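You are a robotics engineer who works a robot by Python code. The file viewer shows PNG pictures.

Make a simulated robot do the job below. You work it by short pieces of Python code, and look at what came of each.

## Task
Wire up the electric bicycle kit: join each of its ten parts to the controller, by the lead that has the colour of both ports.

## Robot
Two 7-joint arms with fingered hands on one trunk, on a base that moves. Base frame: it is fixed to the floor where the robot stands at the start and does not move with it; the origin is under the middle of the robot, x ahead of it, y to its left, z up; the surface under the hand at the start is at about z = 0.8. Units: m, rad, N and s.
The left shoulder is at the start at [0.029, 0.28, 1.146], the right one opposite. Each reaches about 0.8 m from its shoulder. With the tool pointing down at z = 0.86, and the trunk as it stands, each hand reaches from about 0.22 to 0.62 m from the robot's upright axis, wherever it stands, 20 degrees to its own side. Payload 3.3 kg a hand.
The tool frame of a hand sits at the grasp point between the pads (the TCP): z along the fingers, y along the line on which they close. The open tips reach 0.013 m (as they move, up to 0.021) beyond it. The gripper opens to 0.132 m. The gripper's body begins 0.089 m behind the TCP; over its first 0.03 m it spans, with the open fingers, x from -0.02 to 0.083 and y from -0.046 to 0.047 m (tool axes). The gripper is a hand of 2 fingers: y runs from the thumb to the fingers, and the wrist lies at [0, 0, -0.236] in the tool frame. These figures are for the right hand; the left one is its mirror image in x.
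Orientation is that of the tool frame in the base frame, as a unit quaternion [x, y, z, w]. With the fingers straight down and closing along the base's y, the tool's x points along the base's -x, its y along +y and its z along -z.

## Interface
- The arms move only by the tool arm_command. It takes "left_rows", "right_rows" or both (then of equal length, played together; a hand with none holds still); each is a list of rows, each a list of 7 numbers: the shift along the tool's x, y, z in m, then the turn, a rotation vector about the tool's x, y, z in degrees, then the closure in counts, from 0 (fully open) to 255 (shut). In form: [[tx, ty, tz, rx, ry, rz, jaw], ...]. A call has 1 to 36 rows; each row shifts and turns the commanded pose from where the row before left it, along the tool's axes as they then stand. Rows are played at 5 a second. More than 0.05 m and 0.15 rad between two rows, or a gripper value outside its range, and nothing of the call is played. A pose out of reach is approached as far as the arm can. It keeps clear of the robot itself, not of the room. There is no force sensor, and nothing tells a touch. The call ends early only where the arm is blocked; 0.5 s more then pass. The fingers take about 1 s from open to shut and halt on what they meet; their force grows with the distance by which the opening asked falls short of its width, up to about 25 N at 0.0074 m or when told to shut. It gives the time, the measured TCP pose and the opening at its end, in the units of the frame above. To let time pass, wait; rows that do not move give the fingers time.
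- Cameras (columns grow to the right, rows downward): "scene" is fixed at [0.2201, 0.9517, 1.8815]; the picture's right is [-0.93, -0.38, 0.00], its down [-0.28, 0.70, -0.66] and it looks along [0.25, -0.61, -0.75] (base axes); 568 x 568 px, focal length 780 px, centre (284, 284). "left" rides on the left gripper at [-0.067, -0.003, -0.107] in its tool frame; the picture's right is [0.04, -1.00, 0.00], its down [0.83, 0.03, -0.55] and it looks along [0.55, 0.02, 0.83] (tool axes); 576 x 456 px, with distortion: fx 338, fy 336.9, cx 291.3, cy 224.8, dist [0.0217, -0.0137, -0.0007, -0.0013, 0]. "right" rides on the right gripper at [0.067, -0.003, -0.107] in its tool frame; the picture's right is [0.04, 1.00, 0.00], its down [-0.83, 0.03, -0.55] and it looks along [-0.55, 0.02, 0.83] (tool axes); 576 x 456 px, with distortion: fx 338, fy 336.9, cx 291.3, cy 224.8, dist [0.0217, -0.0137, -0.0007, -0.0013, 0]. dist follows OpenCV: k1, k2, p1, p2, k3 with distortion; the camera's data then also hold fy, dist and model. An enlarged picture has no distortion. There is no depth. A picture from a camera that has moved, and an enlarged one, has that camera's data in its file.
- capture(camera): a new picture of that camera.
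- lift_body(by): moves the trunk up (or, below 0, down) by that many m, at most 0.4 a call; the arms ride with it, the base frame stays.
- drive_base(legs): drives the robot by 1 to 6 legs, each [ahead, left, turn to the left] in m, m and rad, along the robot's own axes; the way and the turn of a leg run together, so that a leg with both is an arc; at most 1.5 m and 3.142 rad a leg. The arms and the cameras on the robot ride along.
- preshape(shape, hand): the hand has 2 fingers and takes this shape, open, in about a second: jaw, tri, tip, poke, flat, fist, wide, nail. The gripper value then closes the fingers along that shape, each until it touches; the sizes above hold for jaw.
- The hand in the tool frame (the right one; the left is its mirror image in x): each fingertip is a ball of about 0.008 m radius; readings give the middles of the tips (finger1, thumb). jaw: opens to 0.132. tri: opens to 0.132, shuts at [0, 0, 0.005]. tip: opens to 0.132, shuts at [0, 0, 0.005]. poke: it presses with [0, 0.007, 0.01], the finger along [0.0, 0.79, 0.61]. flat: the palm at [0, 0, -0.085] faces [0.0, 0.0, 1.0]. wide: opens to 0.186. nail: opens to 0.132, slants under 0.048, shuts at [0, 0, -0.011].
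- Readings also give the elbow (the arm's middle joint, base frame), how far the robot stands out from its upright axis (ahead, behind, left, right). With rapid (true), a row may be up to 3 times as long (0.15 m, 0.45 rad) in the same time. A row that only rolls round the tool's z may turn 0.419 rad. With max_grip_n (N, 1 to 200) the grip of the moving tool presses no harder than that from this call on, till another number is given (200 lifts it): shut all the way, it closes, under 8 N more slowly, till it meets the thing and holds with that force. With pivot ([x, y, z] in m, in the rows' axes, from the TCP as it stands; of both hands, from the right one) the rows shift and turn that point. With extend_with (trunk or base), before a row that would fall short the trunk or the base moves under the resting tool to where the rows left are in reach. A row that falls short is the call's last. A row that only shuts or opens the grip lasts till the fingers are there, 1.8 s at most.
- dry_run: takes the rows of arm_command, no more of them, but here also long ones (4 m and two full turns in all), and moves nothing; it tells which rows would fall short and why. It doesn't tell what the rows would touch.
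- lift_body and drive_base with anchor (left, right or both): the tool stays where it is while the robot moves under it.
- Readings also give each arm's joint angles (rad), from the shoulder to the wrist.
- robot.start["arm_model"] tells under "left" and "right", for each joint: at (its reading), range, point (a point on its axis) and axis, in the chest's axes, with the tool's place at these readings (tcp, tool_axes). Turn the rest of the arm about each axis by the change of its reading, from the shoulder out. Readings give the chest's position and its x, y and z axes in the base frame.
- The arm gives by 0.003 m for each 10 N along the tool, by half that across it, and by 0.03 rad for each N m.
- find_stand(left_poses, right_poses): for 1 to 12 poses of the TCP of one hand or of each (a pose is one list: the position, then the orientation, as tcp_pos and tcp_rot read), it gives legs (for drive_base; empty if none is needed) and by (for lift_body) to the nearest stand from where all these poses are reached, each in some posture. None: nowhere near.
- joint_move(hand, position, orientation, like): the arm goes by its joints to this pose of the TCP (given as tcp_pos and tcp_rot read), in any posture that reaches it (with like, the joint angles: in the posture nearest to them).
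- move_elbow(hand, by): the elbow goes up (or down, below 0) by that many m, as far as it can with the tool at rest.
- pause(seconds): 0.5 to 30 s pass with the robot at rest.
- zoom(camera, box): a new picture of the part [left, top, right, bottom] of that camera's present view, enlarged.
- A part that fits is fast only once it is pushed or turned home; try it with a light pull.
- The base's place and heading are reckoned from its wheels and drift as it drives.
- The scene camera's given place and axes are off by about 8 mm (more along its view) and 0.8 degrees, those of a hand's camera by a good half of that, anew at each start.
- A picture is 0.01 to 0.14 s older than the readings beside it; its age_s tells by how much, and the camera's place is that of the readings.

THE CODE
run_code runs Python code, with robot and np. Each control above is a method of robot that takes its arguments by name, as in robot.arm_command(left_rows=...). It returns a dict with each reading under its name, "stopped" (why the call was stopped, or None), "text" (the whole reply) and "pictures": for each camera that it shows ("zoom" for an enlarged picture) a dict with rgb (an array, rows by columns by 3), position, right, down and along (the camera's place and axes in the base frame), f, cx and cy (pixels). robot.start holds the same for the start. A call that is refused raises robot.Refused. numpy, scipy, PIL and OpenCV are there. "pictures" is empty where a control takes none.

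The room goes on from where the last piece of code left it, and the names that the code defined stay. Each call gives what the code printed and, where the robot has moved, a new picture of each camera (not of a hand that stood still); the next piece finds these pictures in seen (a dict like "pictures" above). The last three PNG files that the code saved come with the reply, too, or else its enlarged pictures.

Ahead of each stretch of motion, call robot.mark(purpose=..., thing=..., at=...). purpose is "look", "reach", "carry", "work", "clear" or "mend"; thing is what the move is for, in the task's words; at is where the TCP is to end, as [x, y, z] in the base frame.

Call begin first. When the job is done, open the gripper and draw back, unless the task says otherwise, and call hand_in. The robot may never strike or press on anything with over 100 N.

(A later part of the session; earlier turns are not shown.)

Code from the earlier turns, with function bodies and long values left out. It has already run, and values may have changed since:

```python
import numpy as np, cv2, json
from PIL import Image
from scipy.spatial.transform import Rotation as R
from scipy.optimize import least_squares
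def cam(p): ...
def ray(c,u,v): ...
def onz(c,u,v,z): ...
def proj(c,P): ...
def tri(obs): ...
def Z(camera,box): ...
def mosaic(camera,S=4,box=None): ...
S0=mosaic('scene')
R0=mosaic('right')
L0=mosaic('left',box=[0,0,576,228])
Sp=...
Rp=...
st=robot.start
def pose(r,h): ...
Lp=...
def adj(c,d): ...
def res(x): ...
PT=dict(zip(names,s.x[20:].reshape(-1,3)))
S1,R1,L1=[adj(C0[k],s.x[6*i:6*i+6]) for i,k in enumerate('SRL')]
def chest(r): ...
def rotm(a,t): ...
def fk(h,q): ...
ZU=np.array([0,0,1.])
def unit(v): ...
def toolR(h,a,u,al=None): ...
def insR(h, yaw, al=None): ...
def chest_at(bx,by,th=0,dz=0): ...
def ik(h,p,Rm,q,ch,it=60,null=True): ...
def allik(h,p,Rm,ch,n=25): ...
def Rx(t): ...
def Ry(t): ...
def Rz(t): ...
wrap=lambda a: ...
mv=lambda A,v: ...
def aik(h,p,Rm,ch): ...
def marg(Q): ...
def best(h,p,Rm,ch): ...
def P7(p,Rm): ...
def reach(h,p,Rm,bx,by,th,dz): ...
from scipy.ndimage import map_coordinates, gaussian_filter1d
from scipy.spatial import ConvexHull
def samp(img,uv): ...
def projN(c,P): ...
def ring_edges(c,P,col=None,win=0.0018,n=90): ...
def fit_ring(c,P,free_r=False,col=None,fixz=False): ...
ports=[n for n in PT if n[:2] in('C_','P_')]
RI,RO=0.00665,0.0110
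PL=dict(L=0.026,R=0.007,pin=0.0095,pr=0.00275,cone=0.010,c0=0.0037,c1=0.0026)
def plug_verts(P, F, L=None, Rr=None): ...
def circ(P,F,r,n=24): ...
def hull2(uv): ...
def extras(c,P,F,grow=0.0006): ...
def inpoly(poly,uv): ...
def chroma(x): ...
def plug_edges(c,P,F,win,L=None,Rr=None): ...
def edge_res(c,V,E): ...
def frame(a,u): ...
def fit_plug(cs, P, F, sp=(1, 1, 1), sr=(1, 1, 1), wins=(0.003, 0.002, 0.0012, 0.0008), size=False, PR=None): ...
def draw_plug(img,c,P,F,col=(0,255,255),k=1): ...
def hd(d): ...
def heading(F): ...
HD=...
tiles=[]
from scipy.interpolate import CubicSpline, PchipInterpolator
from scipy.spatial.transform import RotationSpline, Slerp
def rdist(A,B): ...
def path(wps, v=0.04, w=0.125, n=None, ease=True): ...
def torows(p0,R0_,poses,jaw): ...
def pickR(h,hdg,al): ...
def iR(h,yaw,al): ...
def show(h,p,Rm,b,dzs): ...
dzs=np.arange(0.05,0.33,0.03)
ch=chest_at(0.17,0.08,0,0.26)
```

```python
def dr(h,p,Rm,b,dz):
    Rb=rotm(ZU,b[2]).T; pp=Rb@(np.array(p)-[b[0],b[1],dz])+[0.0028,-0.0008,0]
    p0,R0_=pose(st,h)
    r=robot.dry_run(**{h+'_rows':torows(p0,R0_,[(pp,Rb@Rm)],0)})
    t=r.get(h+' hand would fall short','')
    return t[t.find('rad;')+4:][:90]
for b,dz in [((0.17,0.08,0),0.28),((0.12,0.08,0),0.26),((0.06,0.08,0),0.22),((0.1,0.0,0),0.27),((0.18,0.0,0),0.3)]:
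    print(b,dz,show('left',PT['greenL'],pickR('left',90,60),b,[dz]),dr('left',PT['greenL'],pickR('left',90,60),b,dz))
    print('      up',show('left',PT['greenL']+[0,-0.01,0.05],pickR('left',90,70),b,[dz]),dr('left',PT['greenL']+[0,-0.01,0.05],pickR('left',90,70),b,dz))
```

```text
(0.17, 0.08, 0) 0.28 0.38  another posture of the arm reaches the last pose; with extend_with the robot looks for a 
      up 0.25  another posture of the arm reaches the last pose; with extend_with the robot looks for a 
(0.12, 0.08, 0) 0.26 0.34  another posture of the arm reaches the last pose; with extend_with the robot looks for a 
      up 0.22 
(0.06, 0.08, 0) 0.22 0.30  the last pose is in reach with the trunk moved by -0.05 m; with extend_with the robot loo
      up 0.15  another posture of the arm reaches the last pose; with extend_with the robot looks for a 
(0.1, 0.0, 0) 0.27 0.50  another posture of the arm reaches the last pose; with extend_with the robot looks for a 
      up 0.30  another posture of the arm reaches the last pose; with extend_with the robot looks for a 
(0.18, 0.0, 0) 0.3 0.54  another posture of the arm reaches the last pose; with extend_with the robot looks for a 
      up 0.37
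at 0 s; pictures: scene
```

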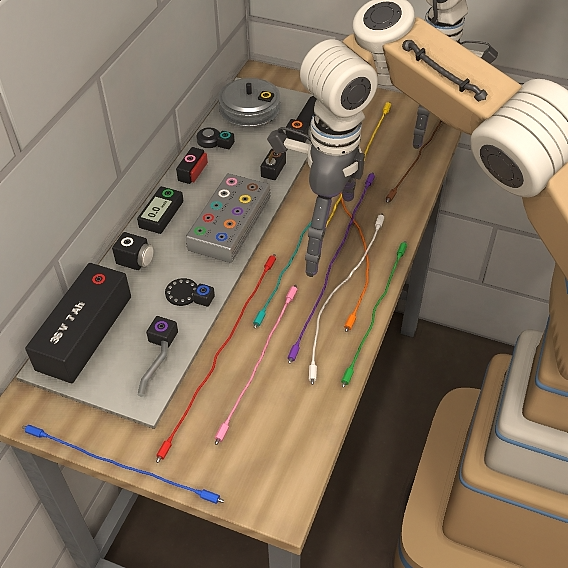

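```python
CAL={}
for k,n,c0,c1 in [('S','scene',S0,S1),('R','right',R0,R1),('L','left',L0,L1)]:
    CAL[n]=np.r_[c0['M']@(c1['p']-c0['p']),R.from_matrix(c1['M']@c0['M'].T).as_rotvec()]
ST={0:np.zeros(3)};CUR=0;OBS=[];LM={n:PT[n].copy() for n in PT if n in ports or n in HD};ZP=[0.8063]
def W2(k=None):
    w=ST[CUR if k is None else k];return np.array([w[0],w[1],0]),rotm(ZU,w[2])
def o2w(p,Rm=None):
    t,Q=W2();return t+Q@p if Rm is None else (t+Q@p,Q@Rm)
def w2o(p,Rm=None):
    t,Q=W2();return Q.T@(p-t) if Rm is None else (Q.T@(p-t),Q.T@Rm)
def true_cam(name,c,k=None,d=None,w=None):
    d=CAL[name] if d is None else d;c=dict(c)
    p0,M0=c.get('p0',c['p']),c.get('M0',c['M']);U,_,Vt=np.linalg.svd(M0);M0=U@Vt
    p=p0+M0.T@d[:3];M=R.from_rotvec(d[3:]).as_matrix()@M0
    if name!='scene':
        w=ST[CUR if k is None else k] if w is None else w;Q=rotm(ZU,w[2]);p=Q@p+[w[0],w[1],0];M=M@Q.T
    c.update(p=p,M=M,p0=p0,M0=M0,name=name);return c
def cap(name): return true_cam(name,cam(robot.capture(camera=name)['pictures'][name]))
def zoomat(base,P,size=None,mag=6):
    name=base['name'];W,H=(568,568) if name=='scene' else (576,456)
    u,v=proj(base,P);dep=(P-base['p'])@base['M'][2]
    if dep<0.02 or not(0<u<W and 0<v<H): return None
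    if size: mag=min(mag,H/(size*base['f']/dep))
    mag=max(mag,1.2);w,h=int(W/mag),int(H/mag)
    x=int(np.clip(u-w/2,0,W-w));y=int(np.clip(v-h/2,0,H-h))
    return true_cam(name,Z(name,[x,y,x+w,y+h]))
COL={}
def find_ring(c,P,name,rad=0.012):
    # coarse search in the port's plane by a ring template of the port's colour
    g=np.arange(-rad-0.014,rad+0.01401,0.0004);X,Y=np.meshgrid(g,g)
    im=samp(c['rgb'].astype(np.float32),projN(c,P+np.stack([X,Y,0*X],-1)));bad=np.isnan(im[...,0]);im[bad]=0
    col=COL[name[2:]];m=np.exp(-(np.linalg.norm(chroma(im)-chroma(col),axis=-1)/0.13)**2)*np.clip(np.linalg.norm(im,axis=-1)/np.linalg.norm(col)/0.7,0,1)**3
    if name[2:]=='white': m=m*np.clip(np.linalg.norm(im,axis=-1)/np.linalg.norm(col),0,1.1)**4
    k=np.arange(-0.014,0.01401,0.0004);r=np.hypot(*np.meshgrid(k,k));T=((r>RI+3e-4)&(r<RO-3e-4))*1.;N=(((r<RI-5e-4)&(r>0.0045))|((r>RO+5e-4)&(r<0.0135)))*1.
    sc=cv2.matchTemplate(m.astype(np.float32),(T/T.sum()-N/N.sum()).astype(np.float32),cv2.TM_CCORR)
    i,j=np.unravel_index(sc.argmax(),sc.shape);o=len(k)//2
    return P+[g[j+o],g[i+o],0],float(sc.max())
for n in ports:
    if n[0]=='C':
        o=fit_ring(S1,PT[n],fixz=True);COL[n[2:]]=ring_edges(S1,o['P'])[1]
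def addobs(c,n,P,su,sd):
    OBS.append(dict(cam=c['name'],k=CUR,c=dict(p=c['p0'],M=c['M0']),n=n,q=c['M']@(P-c['p']),su=su,sd=sd))
def see_ring(c,n,rad=0.012,add=True,minn=60):
    P,sc=find_ring(c,LM[n],n,rad)
    if sc<0.12: return None
    o=fit_ring(c,P)
    if o is None or o['n']<minn: return None
    dep=np.linalg.norm(o['P']-c['p']);res_=dep/c['f']
    o['dep']=dep;o['sc']=sc
    if add: addobs(c,n,o['P'],np.hypot(0.00012,0.35*res_)+(0.0004*dep if c['name']!='scene' else 0),dep*np.hypot(0.004,res_*25)*(1 if o['n']>130 else 2.5))
    return o
def bundle(verbose=True):
    ns=sorted({o['n'] for o in OBS});ks=sorted(k for k in ST if k>0);cn=['scene','right','left']
    x0=np.r_[np.concatenate([CAL[c] for c in cn]),ZP[0],np.concatenate([ST[k] for k in ks]) if ks else [],np.concatenate([LM[n] for n in ns])]
    ci=np.array([cn.index(o['cam']) for o in OBS]);ki=np.array([0 if o['cam']=='scene' or o['k']==0 else 1+ks.index(o['k']) for o in OBS]);ni=np.array([ns.index(o['n']) for o in OBS])
    p0=np.array([o['c']['p'] for o in OBS]);M0=np.array([o['c']['M'] for o in OBS]);q=np.array([o['q'] for o in OBS]);su=np.array([o['su'] for o in OBS]);sd=np.array([o['sd'] for o in OBS])
    dq=np.linalg.norm(q,axis=1);e3=q/dq[:,None];e1=np.cross([0,1,0],e3);e1/=np.linalg.norm(e1,axis=1)[:,None];e2=np.cross(e3,e1)
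    Cm=np.array([n[:2]=='C_' for n in ns]);Tm=np.array([n[:2] not in('C_','P_') for n in ns])
    def un(x): return x[:18].reshape(3,6),x[18],np.r_[np.zeros(3),x[19:19+3*len(ks)]].reshape(-1,3),x[19+3*len(ks):].reshape(-1,3)
    def raw(x):
        D,zp,Wk,P=un(x);w=Wk[ki];Po=mv(Rz(-w[:,2]),P[ni]-np.c_[w[:,:2],0*w[:,0]])
        v=mv(R.from_rotvec(D[:,3:]).as_matrix()[ci],mv(M0,Po-p0)-D[ci,:3])-q
        return np.stack([(v*e1).sum(1),(v*e2).sum(1),(v*e3).sum(1)],1)
    def f(x):
        D,zp,Wk,P=un(x);r=(raw(x)/np.c_[su,su,sd]).ravel();r=np.sign(r)*2*np.sqrt(np.log1p((r/2)**2))
        return np.r_[r,D[0,:3]/0.006,D[0,3:]/0.009,D[1:,:3].ravel()/0.003,D[1:,3:].ravel()/0.005,(P[Cm,2]-P[Cm,2].mean())/1e-4,(P[Tm,2]-zp)/2e-4,(zp-ZPRI[0])/ZPRI[1],(np.diff(Wk,axis=0)/[0.01,0.01,0.02]).ravel()]
    o=least_squares(f,x0,x_scale=1e-3);D,zp,Wk,P=un(o.x)
    for i,c in enumerate(cn): CAL[c]=D[i].copy()
    for i,k in enumerate(ks): ST[k]=Wk[i+1].copy()
    for i,n in enumerate(ns): LM[n]=P[i].copy()
    ZP[0]=zp;rr=raw(o.x)
    if verbose:
        sg=np.sqrt(np.diag(np.linalg.inv(o.jac.T@o.jac)))
        print('cost',round(o.cost,1),'n',len(OBS),'zp %.4f'%zp,'zc %.4f'%P[Cm,2].mean(),'stance',(ST[CUR]*1e3).round(1))
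        for i in (1,2): print(' ',cn[i],(D[i]*1e3).round(1),'+-',(sg[6*i:6*i+6]*1e3).round(1))
    return rr
ZPRI=[0.8063,0.002]
S1=true_cam('scene',S0);R1=true_cam('right',R0);L1=true_cam('left',L0)
def see_flat(c,n,add=True,wins=(0.003,0.002,0.0012,0.0008),minn=40):
    P=LM[n].copy();P[2]=ZP[0]
    o=fit_plug([c],P,frame(hd(HD[n]),ZU),sp=(1,1,1e-6),sr=(1e-5,1,1e-5),wins=wins)
    if o is None or o['n']<minn: return None
    dep=np.linalg.norm(o['P']-c['p'])
    if add: addobs(c,n,o['P'],np.hypot(0.0002,0.6*dep/c['f'])+(0.0004*dep if c['name']!='scene' else 0),1.0)
    return o
for n in ports:
    see_ring(S1,n,0.004)
    if n in Rp: see_ring(R1,n,0.004)
for n in HD:
    oo=[]
    for c,D in ((S1,Sp),(R1,Rp),(L1,Lp)):
        if n in D and not(n=='yellowR' and c is R1) and not (n=='purpleL' and c is L1):
            o=see_flat(c,n,minn=25)
            if o: oo.append(round(heading(o['F']),1))
    if oo: HD[n]=oo[-1]
    print(n,oo,end='; ')
print();rr=bundle();print(np.abs(rr).mean(0))
for n in LM: print(n,LM[n].round(4),end='; ')
robot.mark(purpose='reach',thing='green lead',at=[0.39,0.236,0.81])
last=robot.drive_base(legs=[[0.167,0.082,0.002]]);print(last['text'])
```

```text
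greenL [88.8, 89.0]; greenR [-91.1, -91.3, -91.6]; whiteL [107.9, 108.1]; whiteR [-85.8, -86.0]; purpleL [91.6]; purpleR [-90.3, -89.6]; orangeL [89.2, 88.7, 88.6]; orangeR [-82.6]; tealL [89.7]; tealR [-90.6]; yellowL [91.9]; yellowR [-88.4]; brownL [82.2, 82.5]; pinkL [90.0]; pinkR [-89.7]; redL [88.9]; redR [-91.3, -90.7]; blueN [179.8]; blueF [-0.1]; 
cost 9.7 n 66 zp 0.8048 zc 0.8514 stance [0. 0. 0.]
  right [ 0.8  0.3  4.3 -1.  -1.2  3.3] +- [2.3 2.2 1.9 2.6 2.7 2.7]
  left [ 0.4  5.  -4.5  4.1 -3.6 -6.3] +- [2.3 2.2 2.  4.4 3.8 3.3]
[3.64830811e-05 3.51732283e-05 1.71640690e-03]
C_blue [0.6941 0.058  0.8514]; C_brown [ 0.6936 -0.0869  0.8514]; C_green [0.7383 0.0579 0.8514]; C_orange [0.694  0.0218 0.8514]; C_pink [ 0.738  -0.087   0.8514]; C_purple [ 0.694  -0.0147  0.8514]; C_red [0.7382 0.0217 0.8514]; C_teal [ 0.7381 -0.0146  0.8514]; C_white [ 0.7381 -0.0508  0.8514]; C_yellow [ 0.6938 -0.0507  0.8514]; P_blue [0.6771 0.177  0.8375]; P_brown [ 0.6913 -0.2056  0.8434]; P_green [ 0.8477 -0.0238  0.8393]; P_orange [ 0.681  -0.3012  0.8515]; P_pink [ 0.8475 -0.1255  0.8474]; P_purple [0.7077 0.2774 0.8413]; P_red [0.8392 0.2461 0.8753]; P_teal [ 0.817  -0.2311  0.8374]; P_white [0.8472 0.1362 0.8574]; P_yellow [ 0.7763 -0.3616  0.8617]; blueF [0.8158 0.5116 0.8048]; blueN [0.5121 0.5122 0.8048]; brownL [ 0.4435 -0.2106  0.8048]; greenL [0.389  0.2371 0.8048]; greenR [ 0.3828 -0.0731  0.8048]; orangeL [0.4201 0.1276 0.8049]; orangeR [ 0.5709 -0.2973  0.8048]; pinkL [0.5398 0.4082 0.8048]; pinkR [0.5389 0.104  0.8048]; purpleL [0.4891 0.225  0.8048]; purpleR [ 0.4976 -0.2402  0.8048]; redL [0.6104 0.468  0.8048]; redR [0.6035 0.0471 0.8048]; tealL [0.5715 0.1768 0.8048]; tealR [ 0.5712 -0.2272  0.8048]; whiteL [0.4448 0.2515 0.8049]; whiteR [ 0.4438 -0.1302  0.8049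]; yellowL [ 0.5351 -0.0209  0.8048]; yellowR [ 0.5333 -0.4857  0.8048]; t: 3.4
left_tcp_pos: [0.4716, 0.2514, 1.1302]
left_tcp_rot: [0.001, 1.0, -0.001, -0.001]
left_width: 0.1321
left_shape: jaw
left_fingertips: [[-0.0002, 0.0742, 0.0052], [-0.0003, -0.0744, 0.0057]]
left_joint angles: [2.588, 0.014, -2.55, 1.107, -1.445, 1.239, -2.508]
left_elbow: [0.2492, 0.2879, 1.3738]
right_tcp_pos: [0.4243, -0.119, 1.0712]
right_tcp_rot: [-0.001, 1.0, -0.001, -0.001]
right_width: 0.132
right_shape: jaw
right_fingertips: [[-0.0003, 0.0737, 0.0051], [0.0003, -0.0733, 0.0049]]
right_joint angles: [2.429, 0.147, -1.918, 1.491, -1.463, 0.817, 1.243]
right_elbow: [0.2736, -0.2763, 1.3524]
trunk travel left (down, up): [-0.428, 0.333]
robot x, y, heading: [0.0404, 0.0192, 0.001]
stands out: [0.525, 0.302, 0.343, 0.362]
chest position: [0.0512, 0.019, 1.1462]
chest axes: [[0.999, 0.0009, -0.0449], [-0.0009, 1.0, -0.0001], [0.0449, 0.0002, 0.999]]
stopped in leg 1: the robot was blocked (the scanner: something stands in the base's way); the commanded pose is now the measured one
at 3 s; pictures: scene, right, left
```

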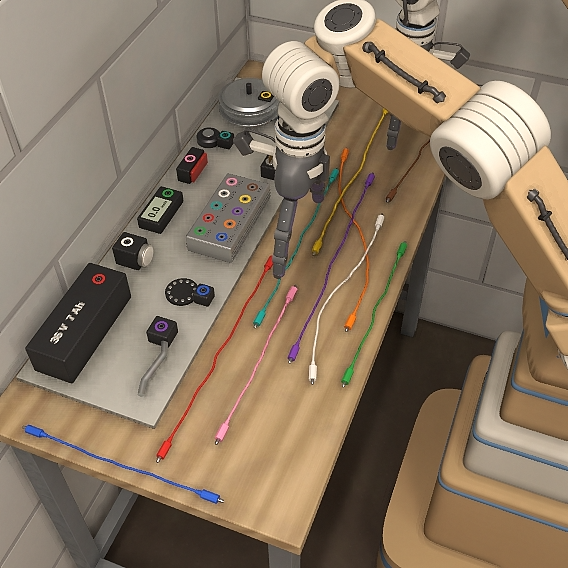

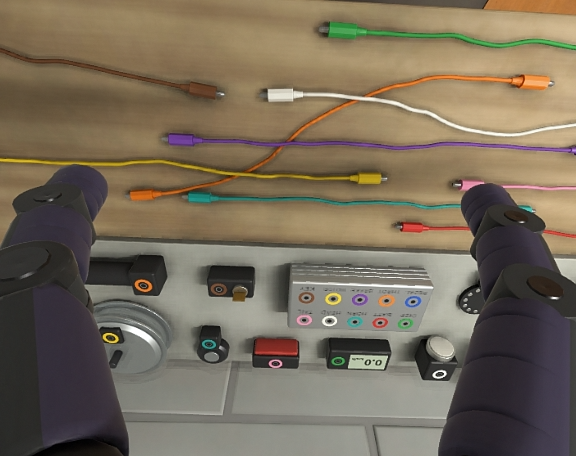

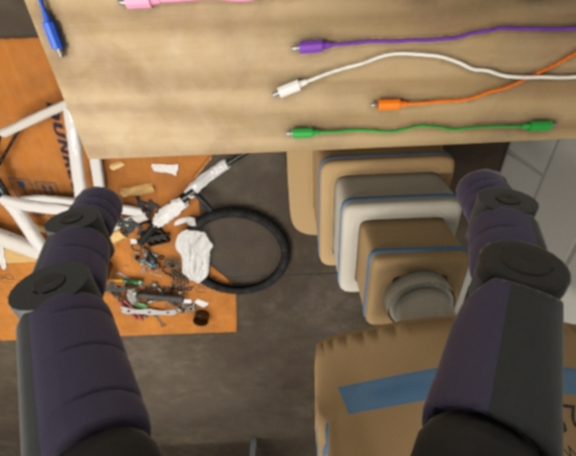

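```python
ST[1]=np.zeros(3);CUR=1
La=true_cam('left',Z('left',[90,130,330,320]))
Sa=true_cam('scene',Z('scene',[280,400,448,568]))
Ra=true_cam('right',Z('right',[380,0,576,100]))
```

```text
at 3 s; pictures: 178_zoom.png, 179_zoom.png, 180_zoom.png
```

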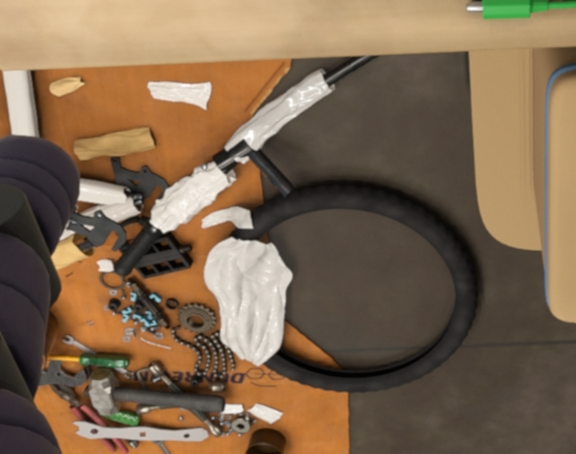

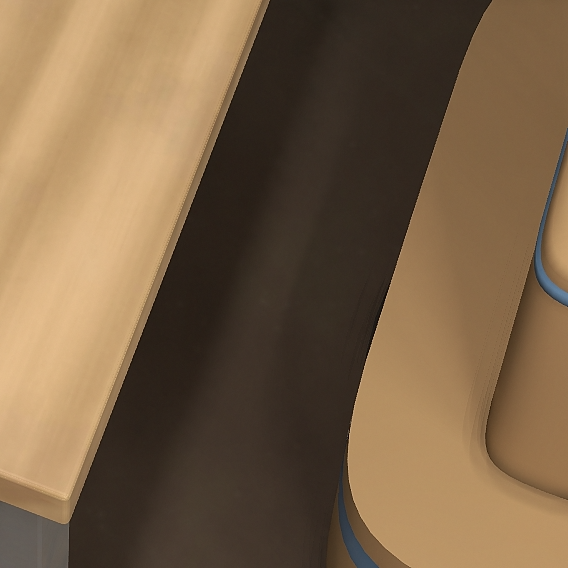

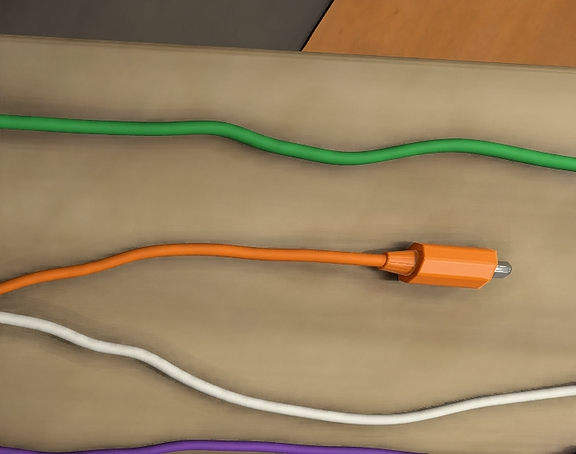

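```python
def survey(name,names,mag=5,rad=0.012,size=None,wins=(0.003,0.002,0.0012,0.0008),verbose=True):
    base=cap(name);zs=[];out={}
    for n in names:
        c=None
        for z in zs:
            u,v=proj(z,LM[n]);m=0.02*z['f']/((LM[n]-z['p'])@z['M'][2]);H,W=z['rgb'].shape[:2]
            if m<u<W-m and m<v<H-m: c=z
        if c is None:
            c=zoomat(base,LM[n],size=size or 0.07,mag=mag)
            if c is None: continue
            zs.append(c)
        o=see_ring(c,n,rad) if n[:2] in('C_','P_') else see_flat(c,n,wins=wins)
        if o:
            o['c']=c;out[n]=o
            if verbose: print(name,n,((o['P']-LM[n])*1e3).round(1),o['n'],round(o['rms'],2),round(heading(o['F']),1) if 'F' in o else '')
        elif verbose: print(name,n,'not found')
    return out
survey('right',['C_purple','C_pink','C_green','P_orange','P_white','P_pink','greenR','orangeL','purpleR','pinkR'],mag=4)
survey('left',['greenL','greenR','whiteL','purpleL'],mag=4)
bundle()
for dz in (0,):
  for x in (0.72,0.78,0.84,0.9):
    p0,R0_=pose(last,'right')
    r=robot.dry_run(right_rows=torows(p0,R0_,[(np.array([x+0.04,-0.2,0.86]),iR('right',0,55))],0));t=r.get('right hand would fall short','');print(x,t[t.find('rad;')+4:][:120])
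```

```text
right C_purple [-1.4 -0.5 -1.3] 134 0.08 
right C_pink [-0.7 -0.5 -1.8] 172 0.08 
right C_green [-0.4 -0.3 -2. ] 135 0.07 
right P_orange [-0.6 -1.  -2.3] 179 0.08 
right P_white [ 0.1  0.1 -2. ] 170 0.1 
right P_pink [-0.8 -0.7 -1.9] 167 0.09 
right greenR [-1.4 -0.6  0. ] 101 0.08 -91.1
right orangeL [-1.3 -0.5 -0. ] 92 0.1 89.1
right purpleR [-1.9 -0.1  0. ] 111 0.08 -89.5
right pinkR [-1.6 -0.7 -0. ] 74 0.07 -90.2
left greenL [-1.6  0.2  0. ] 52 0.04 88.9
left greenR [-0.5  0.5  0. ] 75 0.08 -90.9
left whiteL [-1.7  0.8 -0. ] 77 0.11 108.1
left purpleL [-1.5  0.3  0. ] 104 0.04 91.8
cost 19.8 n 80 zp 0.8046 zc 0.8508 stance [ 1.9 -0.6  1.7]
  right [ 0.7  0.8  3.4 -3.7 -0.9  4.1] +- [2.2 2.1 1.9 2.3 2.5 2.6]
  left [ 0.4  5.2 -4.   5.1 -4.3 -7.3] +- [2.2 2.2 2.  4.3 3.6 3.2]
0.72  another posture of the arm reaches the last pose; with extend_with the robot looks for a place from which the rows are 
0.78  the last pose is in reach with the trunk moved by -0.1 m; with extend_with the robot looks for a place from which the r
0.84  no clear posture reaches the last pose from here; it does with the base 0.1 m ahead and 0.0 to the left and the trunk m
0.9  no clear posture reaches the last pose from here; it does with the base 0.2 m ahead and 0.0 to the left; with extend_wi
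at 3 s; pictures: scene, 192_zoom.png, 193_zoom.png, 194_zoom.png
```

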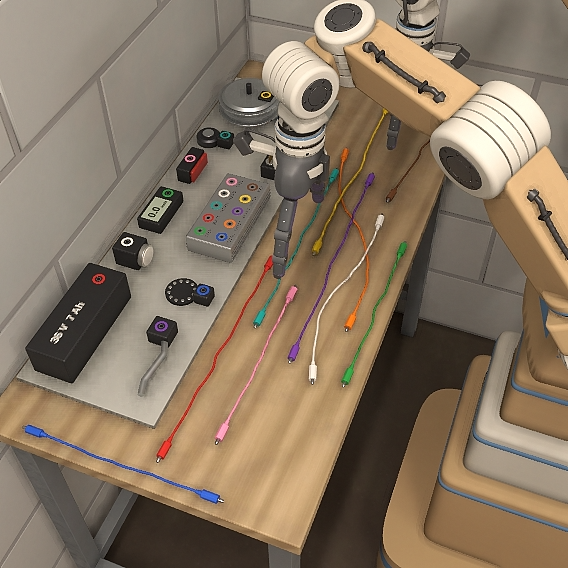

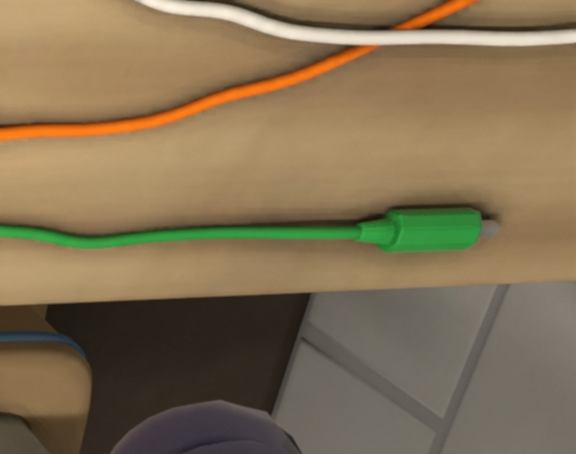

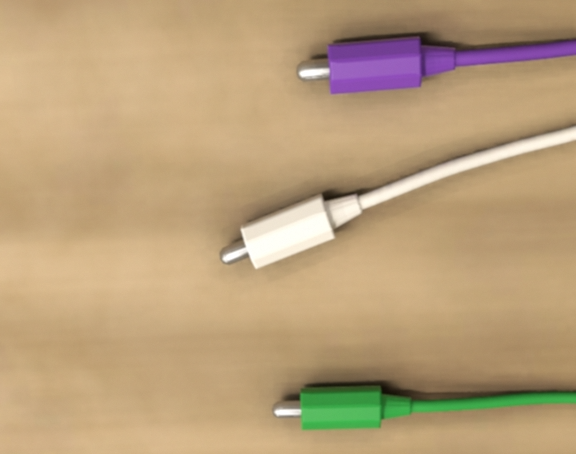

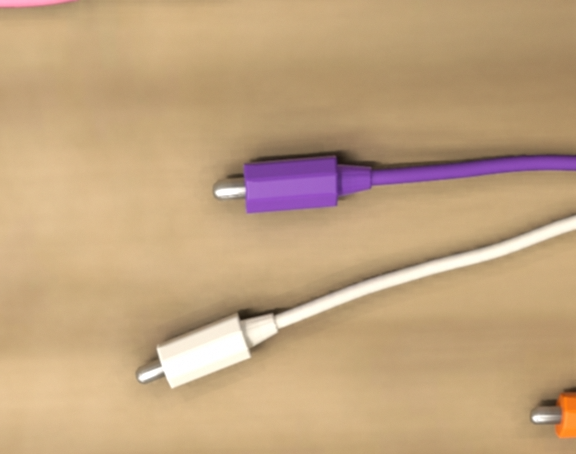

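```python
last=robot.drive_base(legs=[[0.13,-0.02,0.0]]);print(last['robot x, y, heading'],last['stopped'],last['stands out'],last['t'])
```

```text
[0.1643, -0.0032, 0.005] None [0.525, 0.291, 0.343, 0.362] 5.4
at 5 s; pictures: scene, right, left
```

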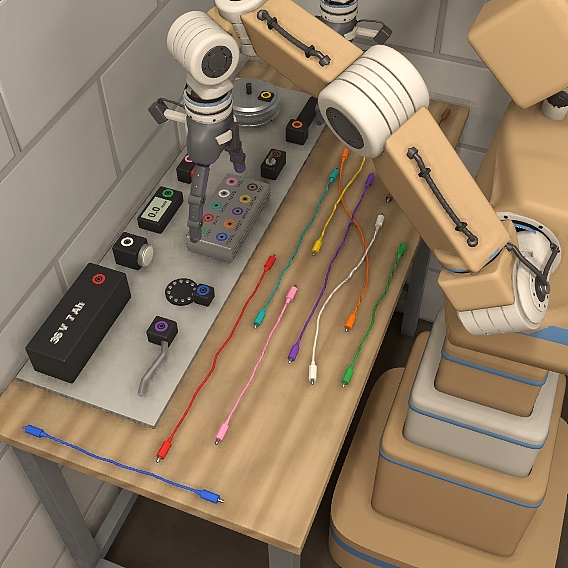

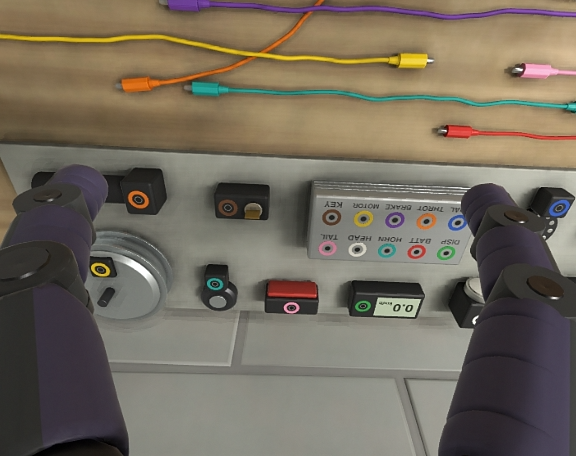

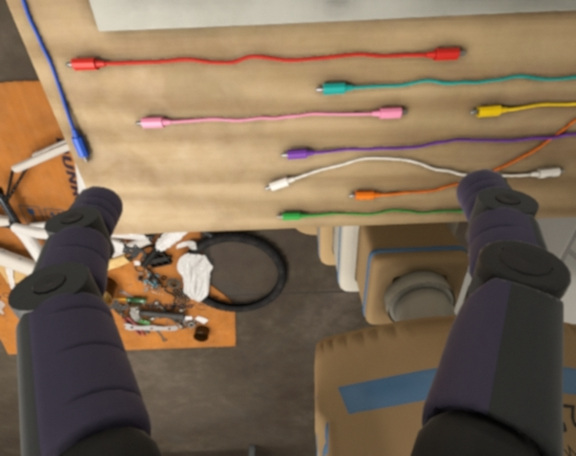

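```python
ST[2]=ST[1].copy();CUR=2
survey('right',['C_purple','C_pink','C_white','C_teal','C_red','C_green','C_brown','C_yellow','C_orange','P_orange','P_brown','P_teal','P_yellow','P_green','P_pink','P_blue','orangeR','tealR','yellowL','redR','pinkR'],mag=4,wins=(0.005,0.003,0.002,0.0012,0.0008))
survey('left',['greenL','whiteL','purpleL','orangeL','whiteR','pinkL','pinkR','redL','redR','tealL','yellowL','blueN'],mag=4,wins=(0.005,0.003,0.002,0.0012,0.0008))
rr=bundle()
Sb=true_cam('scene',Z('scene',[400,20,568,188]))
```

```text
right C_purple [ 0.7  3.3 -1.8] 161 0.06 
right C_pink [ 0.8  3.  -1.5] 160 0.08 
right C_white [ 0.5  2.9 -1.3] 169 0.07 
right C_teal [ 1.1  3.1 -2.3] 145 0.08 
right C_red [ 0.7  3.  -1.8] 167 0.06 
right C_green [ 0.6  3.2 -1.8] 175 0.07 
right C_brown [ 0.8  2.8 -1.7] 180 0.05 
right C_yellow [ 0.3  2.8 -0.9] 172 0.07 
right C_orange [ 0.7  3.3 -1.7] 159 0.07 
right P_orange [ 1.2  2.3 -1.9] 180 0.07 
right P_brown [ 0.6  2.7 -1.3] 173 0.09 
right P_teal [ 1.1  2.9 -2. ] 176 0.08 
right P_yellow [ 1.6  2.3 -2.6] 179 0.07 
right P_green [ 1.1  3.3 -2.2] 170 0.08 
right P_pink [ 1.5  3.1 -2.3] 179 0.08 
right P_blue [-0.1  2.8 -0.7] 178 0.06 
right orangeR [ 0.4  3.1 -0. ] 119 0.06 -82.4
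right tealR [ 0.3  2.8 -0. ] 72 0.1 -89.5
right yellowL [ 0.   2.3 -0. ] 96 0.09 91.9
right redR [-0.3  2.   0. ] 102 0.08 -90.9
right pinkR [-0.3  2.4  0. ] 83 0.11 -89.7
left greenL [-1.2  1.2  0. ] 107 0.07 89.2
left whiteL [-1.2  1.6 -0. ] 103 0.04 108.2
left purpleL [-0.9  1.1 -0. ] 79 0.1 92.0
left orangeL [-0.8  1.2 -0. ] 101 0.07 88.6
left whiteR [-0.1  1.9 -0. ] 127 0.07 -85.5
left pinkL [-1.3  1.6 -0. ] 62 0.06 90.1
left pinkR [-0.6  1.5  0. ] 116 0.06 -89.9
left redL [-0.9  1.5 -0. ] 117 0.06 89.2
left redR [-0.4  1.5  0. ] 118 0.06 -90.8
left tealL [-0.5  1.1 -0. ] 58 0.07 90.1
left yellowL [-0.2  1.4  0. ] 108 0.07 92.1
left blueN [-1.6  1.8  0. ] 69 0.07 179.9
cost 32.0 n 113 zp 0.8041 zc 0.8499 stance [ 2.4 -1.3 -0.8]
  right [-0.3  1.4  2.9 -6.6 -1.8  4.7] +- [2.1 2.1 1.8 1.4 2.1 2.5]
  left [-0.4  6.1 -3.6  3.8 -5.1 -7.9] +- [2.1 2.1 1.7 3.3 2.3 2.6]
at 5 s; pictures: 227_zoom.png, 228_zoom.png, 229_zoom.png
```

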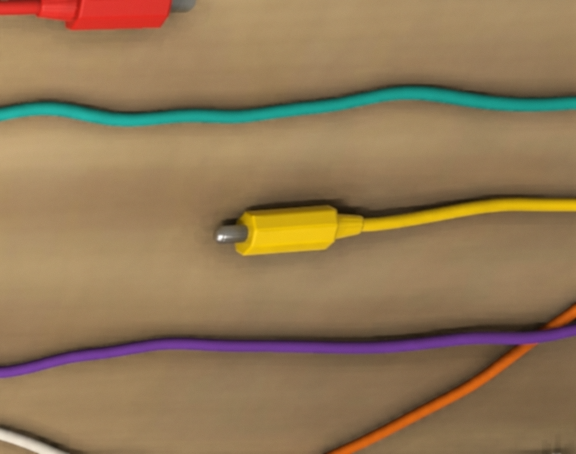

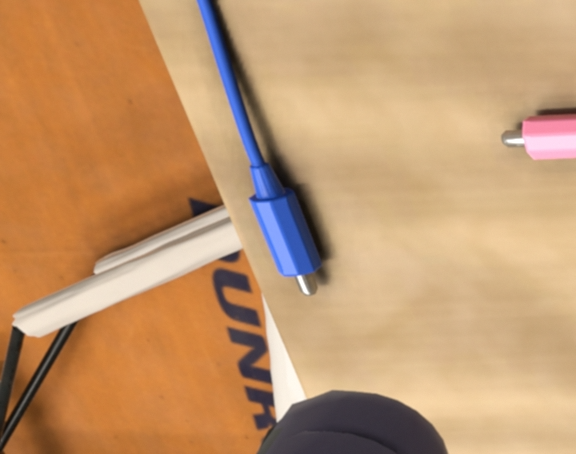

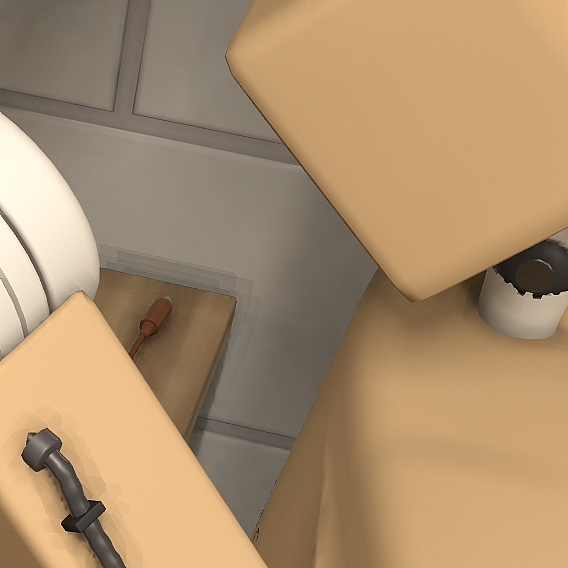

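```python
LM['brownR']=onz(Sb,156,316,ZP[0]);v=onz(Sb,166,299,ZP[0])-onz(Sb,134,352,ZP[0]);HD['brownR']=np.degrees(np.arctan2(v[1],v[0]))
o=see_flat(Sb,'brownR',minn=20);HD['brownR']=heading(o['F']);print(o['P'],HD['brownR'],o['n']);LM['brownR']=o['P']
robot.mark(purpose='reach',thing='green lead',at=[0.39,0.237,0.81])
last=robot.lift_body(by=0.29);print(last['text'])
ch=chest(last)
pL=w2o(LM['greenL'])+[0,-0.01,0.085];RL=pickR('left',89,76)
pR=np.array([0.53,-0.12,0.93]);RR=iR('right',35,58)
print(best('left',pL,RL,ch),best('left',w2o(LM['greenL']),pickR('left',89,57),ch),best('right',pR,RR,ch),sep='\n')
```

```text
[ 0.40219324 -0.51455817  0.80409719] -97.58406303050934 59
t: 9.3
left_tcp_pos: [0.5938, 0.232, 1.43]
left_tcp_rot: [0.0, 1.0, 0.004, 0.012]
left_width: 0.1321
left_shape: jaw
left_fingertips: [[-0.0002, 0.0742, 0.0052], [-0.0003, -0.0744, 0.0057]]
left_joint angles: [2.555, 0.01, -2.539, 1.089, -1.466, 1.223, -2.524]
left_elbow: [0.3664, 0.2695, 1.6673]
right_tcp_pos: [0.5518, -0.1385, 1.3612]
right_tcp_rot: [-0.003, 1.0, -0.001, -0.001]
right_width: 0.132
right_shape: jaw
right_fingertips: [[-0.0003, 0.0737, 0.0051], [0.0003, -0.0733, 0.0049]]
right_joint angles: [2.384, 0.126, -1.948, 1.445, -1.457, 0.826, 1.21]
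right_elbow: [0.3982, -0.2893, 1.6412]
trunk travel left (down, up): [-0.718, 0.043]
robot x, y, heading: [0.164, -0.0032, 0.005]
stands out: [0.516, 0.291, 0.343, 0.358]
chest position: [0.1715, -0.001, 1.436]
chest axes: [[1.0, 0.0029, -0.0039], [-0.0029, 1.0, -0.0001], [0.0039, 0.0001, 1.0]]
(np.float64(0.30365369966225586), array([-7.61251581e-02,  3.18727037e-01, -7.25657985e-01,  1.81394713e+00,
        2.22044605e-16, -1.70347630e+00,  7.28356108e-01]), array([0.18543574, 0.35145776, 1.15403387]))
(np.float64(0.5071138518116741), array([ 0.33749383,  0.10568385, -1.14894975,  0.96464121, -0.80337778,
       -1.4962453 ,  1.80045649]), array([0.29311572, 0.28321133, 1.16522562]))
(np.float64(0.8808322853064272), array([ 0.12360714,  0.60957188, -1.18770058,  1.63064751,  0.32135111,
       -0.28082975,  2.12113771]), array([ 0.22949607, -0.42473982,  1.1862688 ]))
at 9 s; pictures: scene, right, left
```

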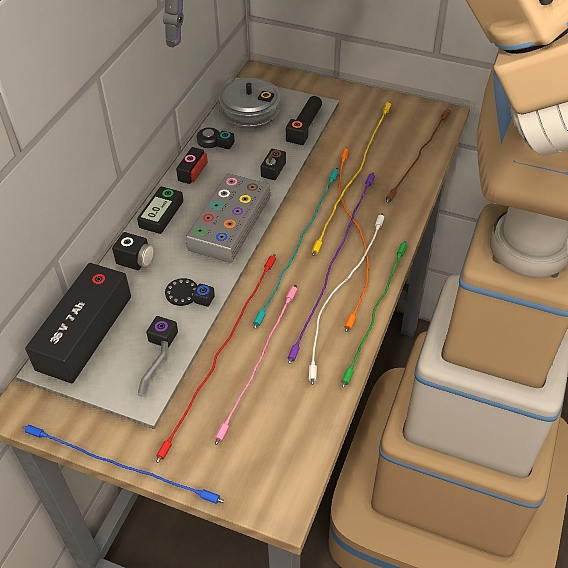

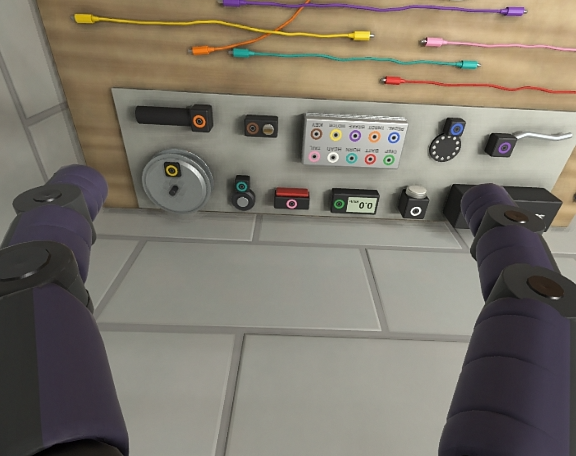

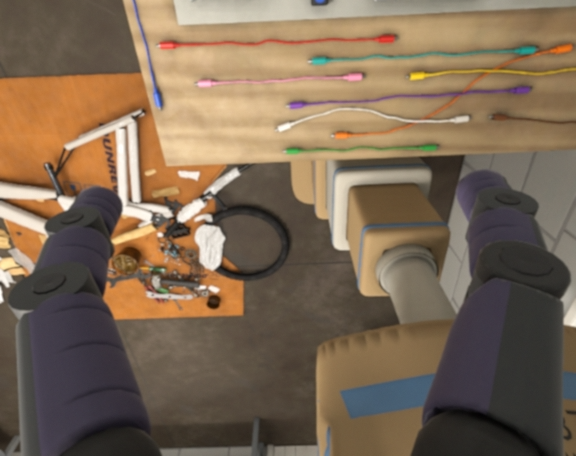

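```python
survey('right',['C_pink','C_green','C_brown','C_blue','P_orange','P_teal','P_yellow','P_green','P_white','P_blue','P_purple','yellowR','purpleL','tealL'],mag=6,verbose=False)
survey('left',['greenL','greenR','redL','redR','orangeR','blueN','brownL'],mag=6,verbose=False)
survey('scene',['orangeR','tealR','yellowL','P_brown'],mag=6,verbose=False)
rr=bundle()
def near_post(h,p,Rm,ch,qref,mmin=0.2,wt=(1,1,1,1,1,1,1)):
    Q,E=aik(h,p,Rm,ch);m=marg(Q);ok=m>min(mmin,m.max()*0.8)
    d=np.linalg.norm((Q-qref)*wt,axis=1)+1e3*(~ok);i=d.argmin();return Q[i],m[i],E[i]
pL=w2o(LM['greenL'])+[0,-0.01,0.085]
q,m,e=near_post('left',pL,RL,ch,[0.3,0.1,-1.1,1.2,-0.7,-1.5,1.7]);print(q.round(2),m,e)
qs=np.linspace(last['left_joint angles'],q,9)
for x in qs:
    p,Rm,pts,_=fk('left',x);print((ch[0]+ch[1]@p).round(2),(ch[0]+ch[1]@pts[3]).round(2),(ch[0]+ch[1]@pts[5]).round(2))
qL=q
q,m,e=near_post('right',pR,RR,ch,[0.3,0.3,-1.0,1.5,0.3,-0.5,2.1]);print(q.round(2),m,e);qR=q
for x in np.linspace(last['right_joint angles'],q,9):
    p,Rm,pts,_=fk('right',x);print((ch[0]+ch[1]@p).round(2),(ch[0]+ch[1]@pts[3]).round(2),(ch[0]+ch[1]@pts[5]).round(2))
```

```text
cost 74.2 n 137 zp 0.8054 zc 0.8518 stance [ 2.2 -1.7 -0. ]
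  right [ 0.3  0.   4.9  0.8 -3.5  2.7] +- [2.1 2.  1.7 0.7 1.7 2.4]
  left [-1.6  5.7 -3.2  0.2 -8.  -9.8] +- [2.  1.9 1.7 1.  1.7 2.5]
[-0.11  0.17 -0.4   1.77 -0.8  -1.74  1.2 ] 0.26925053152231904 [0.17941971 0.3155057  1.14727675]
[0.59 0.23 1.43] [0.37 0.27 1.67] [0.58 0.23 1.67]
[0.61 0.2  1.29] [0.43 0.27 1.6 ] [0.62 0.17 1.53]
[0.59 0.12 1.17] [0.47 0.27 1.52] [0.61 0.12 1.41]
[0.56 0.03 1.09] [0.48 0.27 1.43] [0.57 0.08 1.33]
[ 0.53 -0.04  1.06] [0.46 0.28 1.34] [0.52 0.06 1.27]
[ 0.53 -0.07  1.04] [0.42 0.28 1.26] [0.49 0.05 1.24]
[ 0.54 -0.03  1.  ] [0.35 0.29 1.2 ] [0.46 0.07 1.2 ]
[0.5  0.08 0.94] [0.27 0.3  1.16] [0.43 0.11 1.16]
[0.39 0.23 0.89] [0.18 0.32 1.15] [0.39 0.17 1.12]
[ 0.08  0.59 -1.12  1.63  0.28 -0.27  2.09] 0.8803461153620613 [ 0.2210216  -0.42143851  1.18315075]
[ 0.55 -0.14  1.36] [ 0.4  -0.29  1.64] [ 0.55 -0.14  1.6 ]
[ 0.55 -0.08  1.28] [ 0.44 -0.31  1.58] [ 0.58 -0.13  1.51]
[ 0.54 -0.01  1.22] [ 0.47 -0.32  1.5 ] [ 0.59 -0.12  1.43]
[0.53 0.04 1.18] [ 0.47 -0.34  1.42] [ 0.58 -0.12  1.35]
[0.54 0.08 1.16] [ 0.45 -0.36  1.34] [ 0.56 -0.13  1.28]
[0.55 0.08 1.13] [ 0.42 -0.37  1.28] [ 0.53 -0.14  1.21]
[0.57 0.04 1.08] [ 0.36 -0.39  1.23] [ 0.49 -0.17  1.15]
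[ 0.57 -0.03  1.01] [ 0.29 -0.41  1.19] [ 0.43 -0.2   1.09]
[ 0.53 -0.12  0.93] [ 0.22 -0.42  1.18] [ 0.37 -0.24  1.06]
at 9 s; pictures: 254_zoom.png, 255_zoom.png, 256_zoom.png
```

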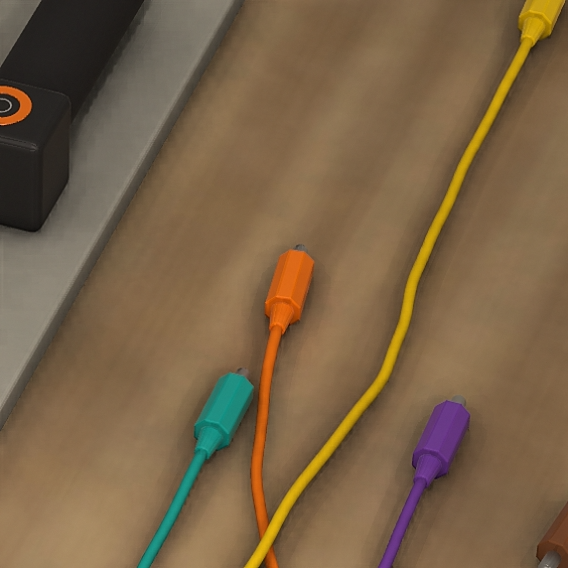

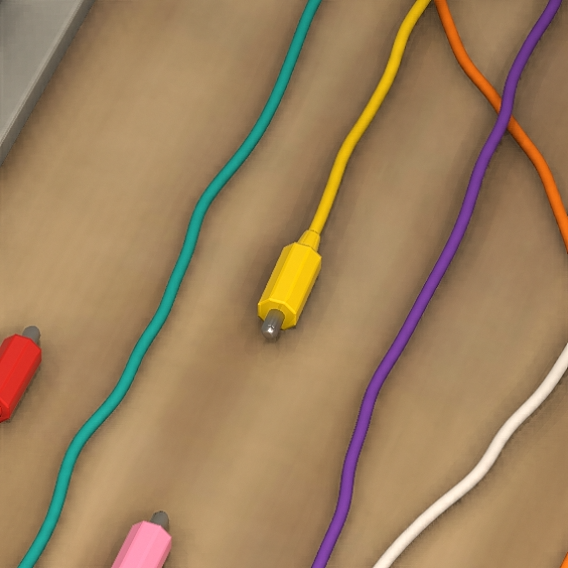

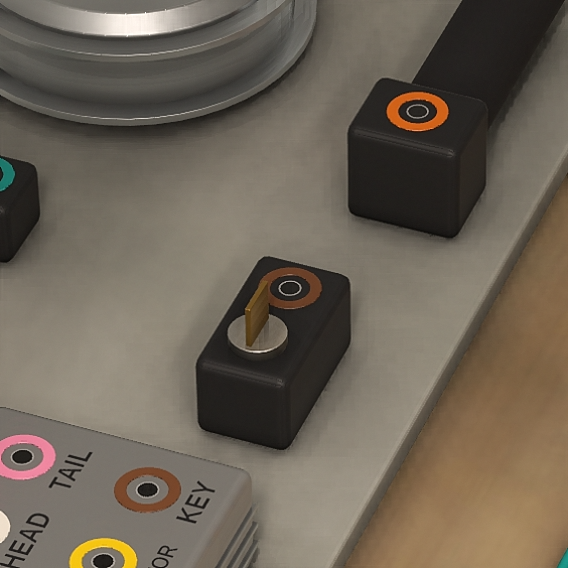

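```python
def quat(Rm): return [float(x) for x in R.from_matrix(Rm).as_quat()]
def fl(v): return [float(x) for x in v]
CMD={};JAW={'left':0,'right':0}
robot.mark(purpose='reach',thing='green lead',at=fl(w2o(LM['greenL'])))
last=robot.joint_move(hand='left',position=fl(pL),orientation=quat(RL),like=fl(qL));print(last['stopped'],last['t'],last['left_tcp_pos'],last['left_joint angles'])
CMD['left']=(pL,RL)
if last['stopped'] is None:
    robot.mark(purpose='reach',thing='green lead, other end',at=fl(pR))
    last=robot.joint_move(hand='right',position=fl(pR),orientation=quat(RR),like=fl(qR));print(last['text'])
    CMD['right']=(pR,RR)
```

```text
None 14.4 [0.3878, 0.2273, 0.8898] [-0.122, 0.169, -0.41, 1.782, -0.747, -1.744, 1.152]
t: 18.4
left_tcp_pos: [0.3865, 0.2274, 0.8915]
left_tcp_rot: [0.707, 0.697, 0.085, -0.086]
left_width: 0.1321
left_shape: jaw
left_fingertips: [[-0.0002, 0.0742, 0.0052], [-0.0003, -0.0744, 0.0057]]
left_joint angles: [-0.122, 0.168, -0.408, 1.784, -0.74, -1.745, 1.143]
left_elbow: [0.1746, 0.3124, 1.1476]
right_tcp_pos: [0.5309, -0.1212, 0.9288]
right_tcp_rot: [0.835, 0.262, 0.462, -0.144]
right_width: 0.1321
right_shape: jaw
right_fingertips: [[-0.0003, 0.0737, 0.0051], [0.0002, -0.0756, 0.0048]]
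right_joint angles: [0.051, 0.576, -1.068, 1.639, 0.257, -0.279, 2.056]
right_elbow: [0.214, -0.4176, 1.1803]
trunk travel left (down, up): [-0.718, 0.043]
robot x, y, heading: [0.164, -0.0032, 0.005]
stands out: [0.423, 0.291, 0.378, 0.493]
chest position: [0.169, -0.0022, 1.4335]
chest axes: [[1.0, 0.0028, -0.0018], [-0.0028, 1.0, 0.0004], [0.0018, -0.0004, 1.0]]
at 18 s; pictures: scene, right, left
```

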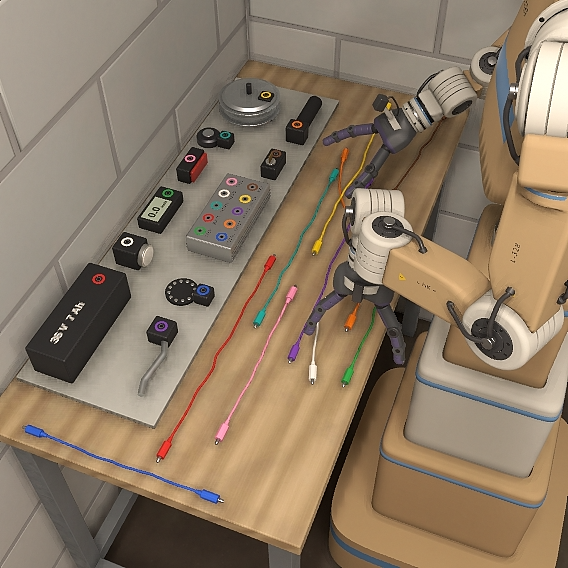

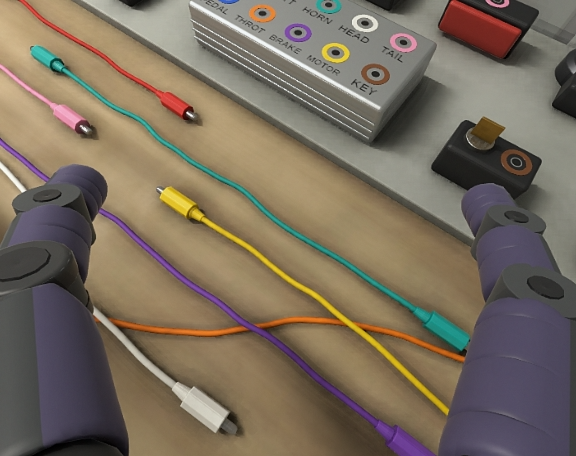

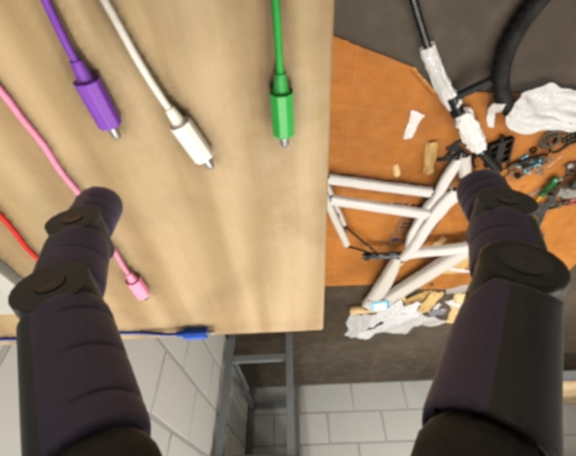

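```python
W5=(0.005,0.003,0.002,0.0012,0.0008)
survey('right',['C_purple','C_pink','C_white','C_brown','C_yellow','C_orange','P_brown','yellowL','redR','pinkR','whiteR','tealL'],mag=4,wins=W5)
oL=survey('left',['greenL','whiteL','purpleL','pinkL','blueN'],mag=5,size=0.05,wins=W5)
rr=bundle();print((rr[-17:]*1e3).round(2))
print(CMD['left'][0],pose(last,'left')[0],rdist(CMD['left'][1],pose(last,'left')[1]),rdist(CMD['right'][1],pose(last,'right')[1]))
```

```text
right C_purple [6.6 1.2 1. ] 162 0.08 
right C_pink [6.9 0.5 1.1] 178 0.07 
right C_white [6.9 0.6 1. ] 180 0.07 
right C_brown [6.6 0.5 1. ] 157 0.06 
right C_yellow [6.7 0.9 0.9] 174 0.06 
right C_orange [6.8 1.4 0.7] 178 0.07 
right P_brown [ 6.1 -0.4  1.6] 174 0.07 
right yellowL [ 5.8  2.1 -0.1] 107 0.06 91.7
right redR [ 6.4  1.8 -0. ] 99 0.06 -91.2
right pinkR not found
right whiteR [4.8 1.  0. ] 98 0.03 -86.2
right tealL not found
left greenL [ 3.7 -1.1 -0. ] 101 0.07 89.1
left whiteL [ 3.7 -1.1 -0.1] 115 0.01 108.1
left purpleL [ 3.4 -1.1 -0. ] 122 0.03 91.8
left pinkL [ 2.4 -2.2 -0. ] 82 0.05 90.2
left blueN [5.1 1.3 0. ] 44 0.06 179.4
cost 92.2 n 152 zp 0.8071 zc 0.8534 stance [ 1.9 -1.6  0.6]
  right [-0.9  3.2  5.1 -0.1 -4.8  5.8] +- [0.3 0.2 1.4 0.6 0.9 1.1]
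  left [ 0.3  6.  -4.4 -1.3 -8.8 -6.7] +- [0.5 1.  0.9 0.9 1.  1.2]
[[-0.16  0.12 -9.08]
 [-0.04 -0.02 -5.43]
 [ 0.13 -0.05 -2.88]
 [-0.02  0.04 -2.66]
 [-0.04 -0.08 -2.8 ]
 [ 0.05 -0.02 -2.51]
 [ 0.07 -0.04 -2.86]
 [-0.07 -0.21 -3.41]
 [-0.09  0.05 -1.43]
 [ 0.11  0.29 -4.07]
 [-0.35 -0.13 -4.21]
 [ 0.21  0.39 -3.33]
 [ 0.17  0.07 -0.78]
 [ 0.11  0.05 -0.88]
 [-0.08  0.08 -0.58]
 [-0.35  0.85  0.3 ]
 [ 0.96 -0.31 -3.52]]
[0.38775443 0.22826622 0.89044026] [0.3865 0.2274 0.8915] 0.0051451756445101155 0.004503400127837426
at 18 s; pictures: 273_zoom.png, 274_zoom.png, 275_zoom.png
```

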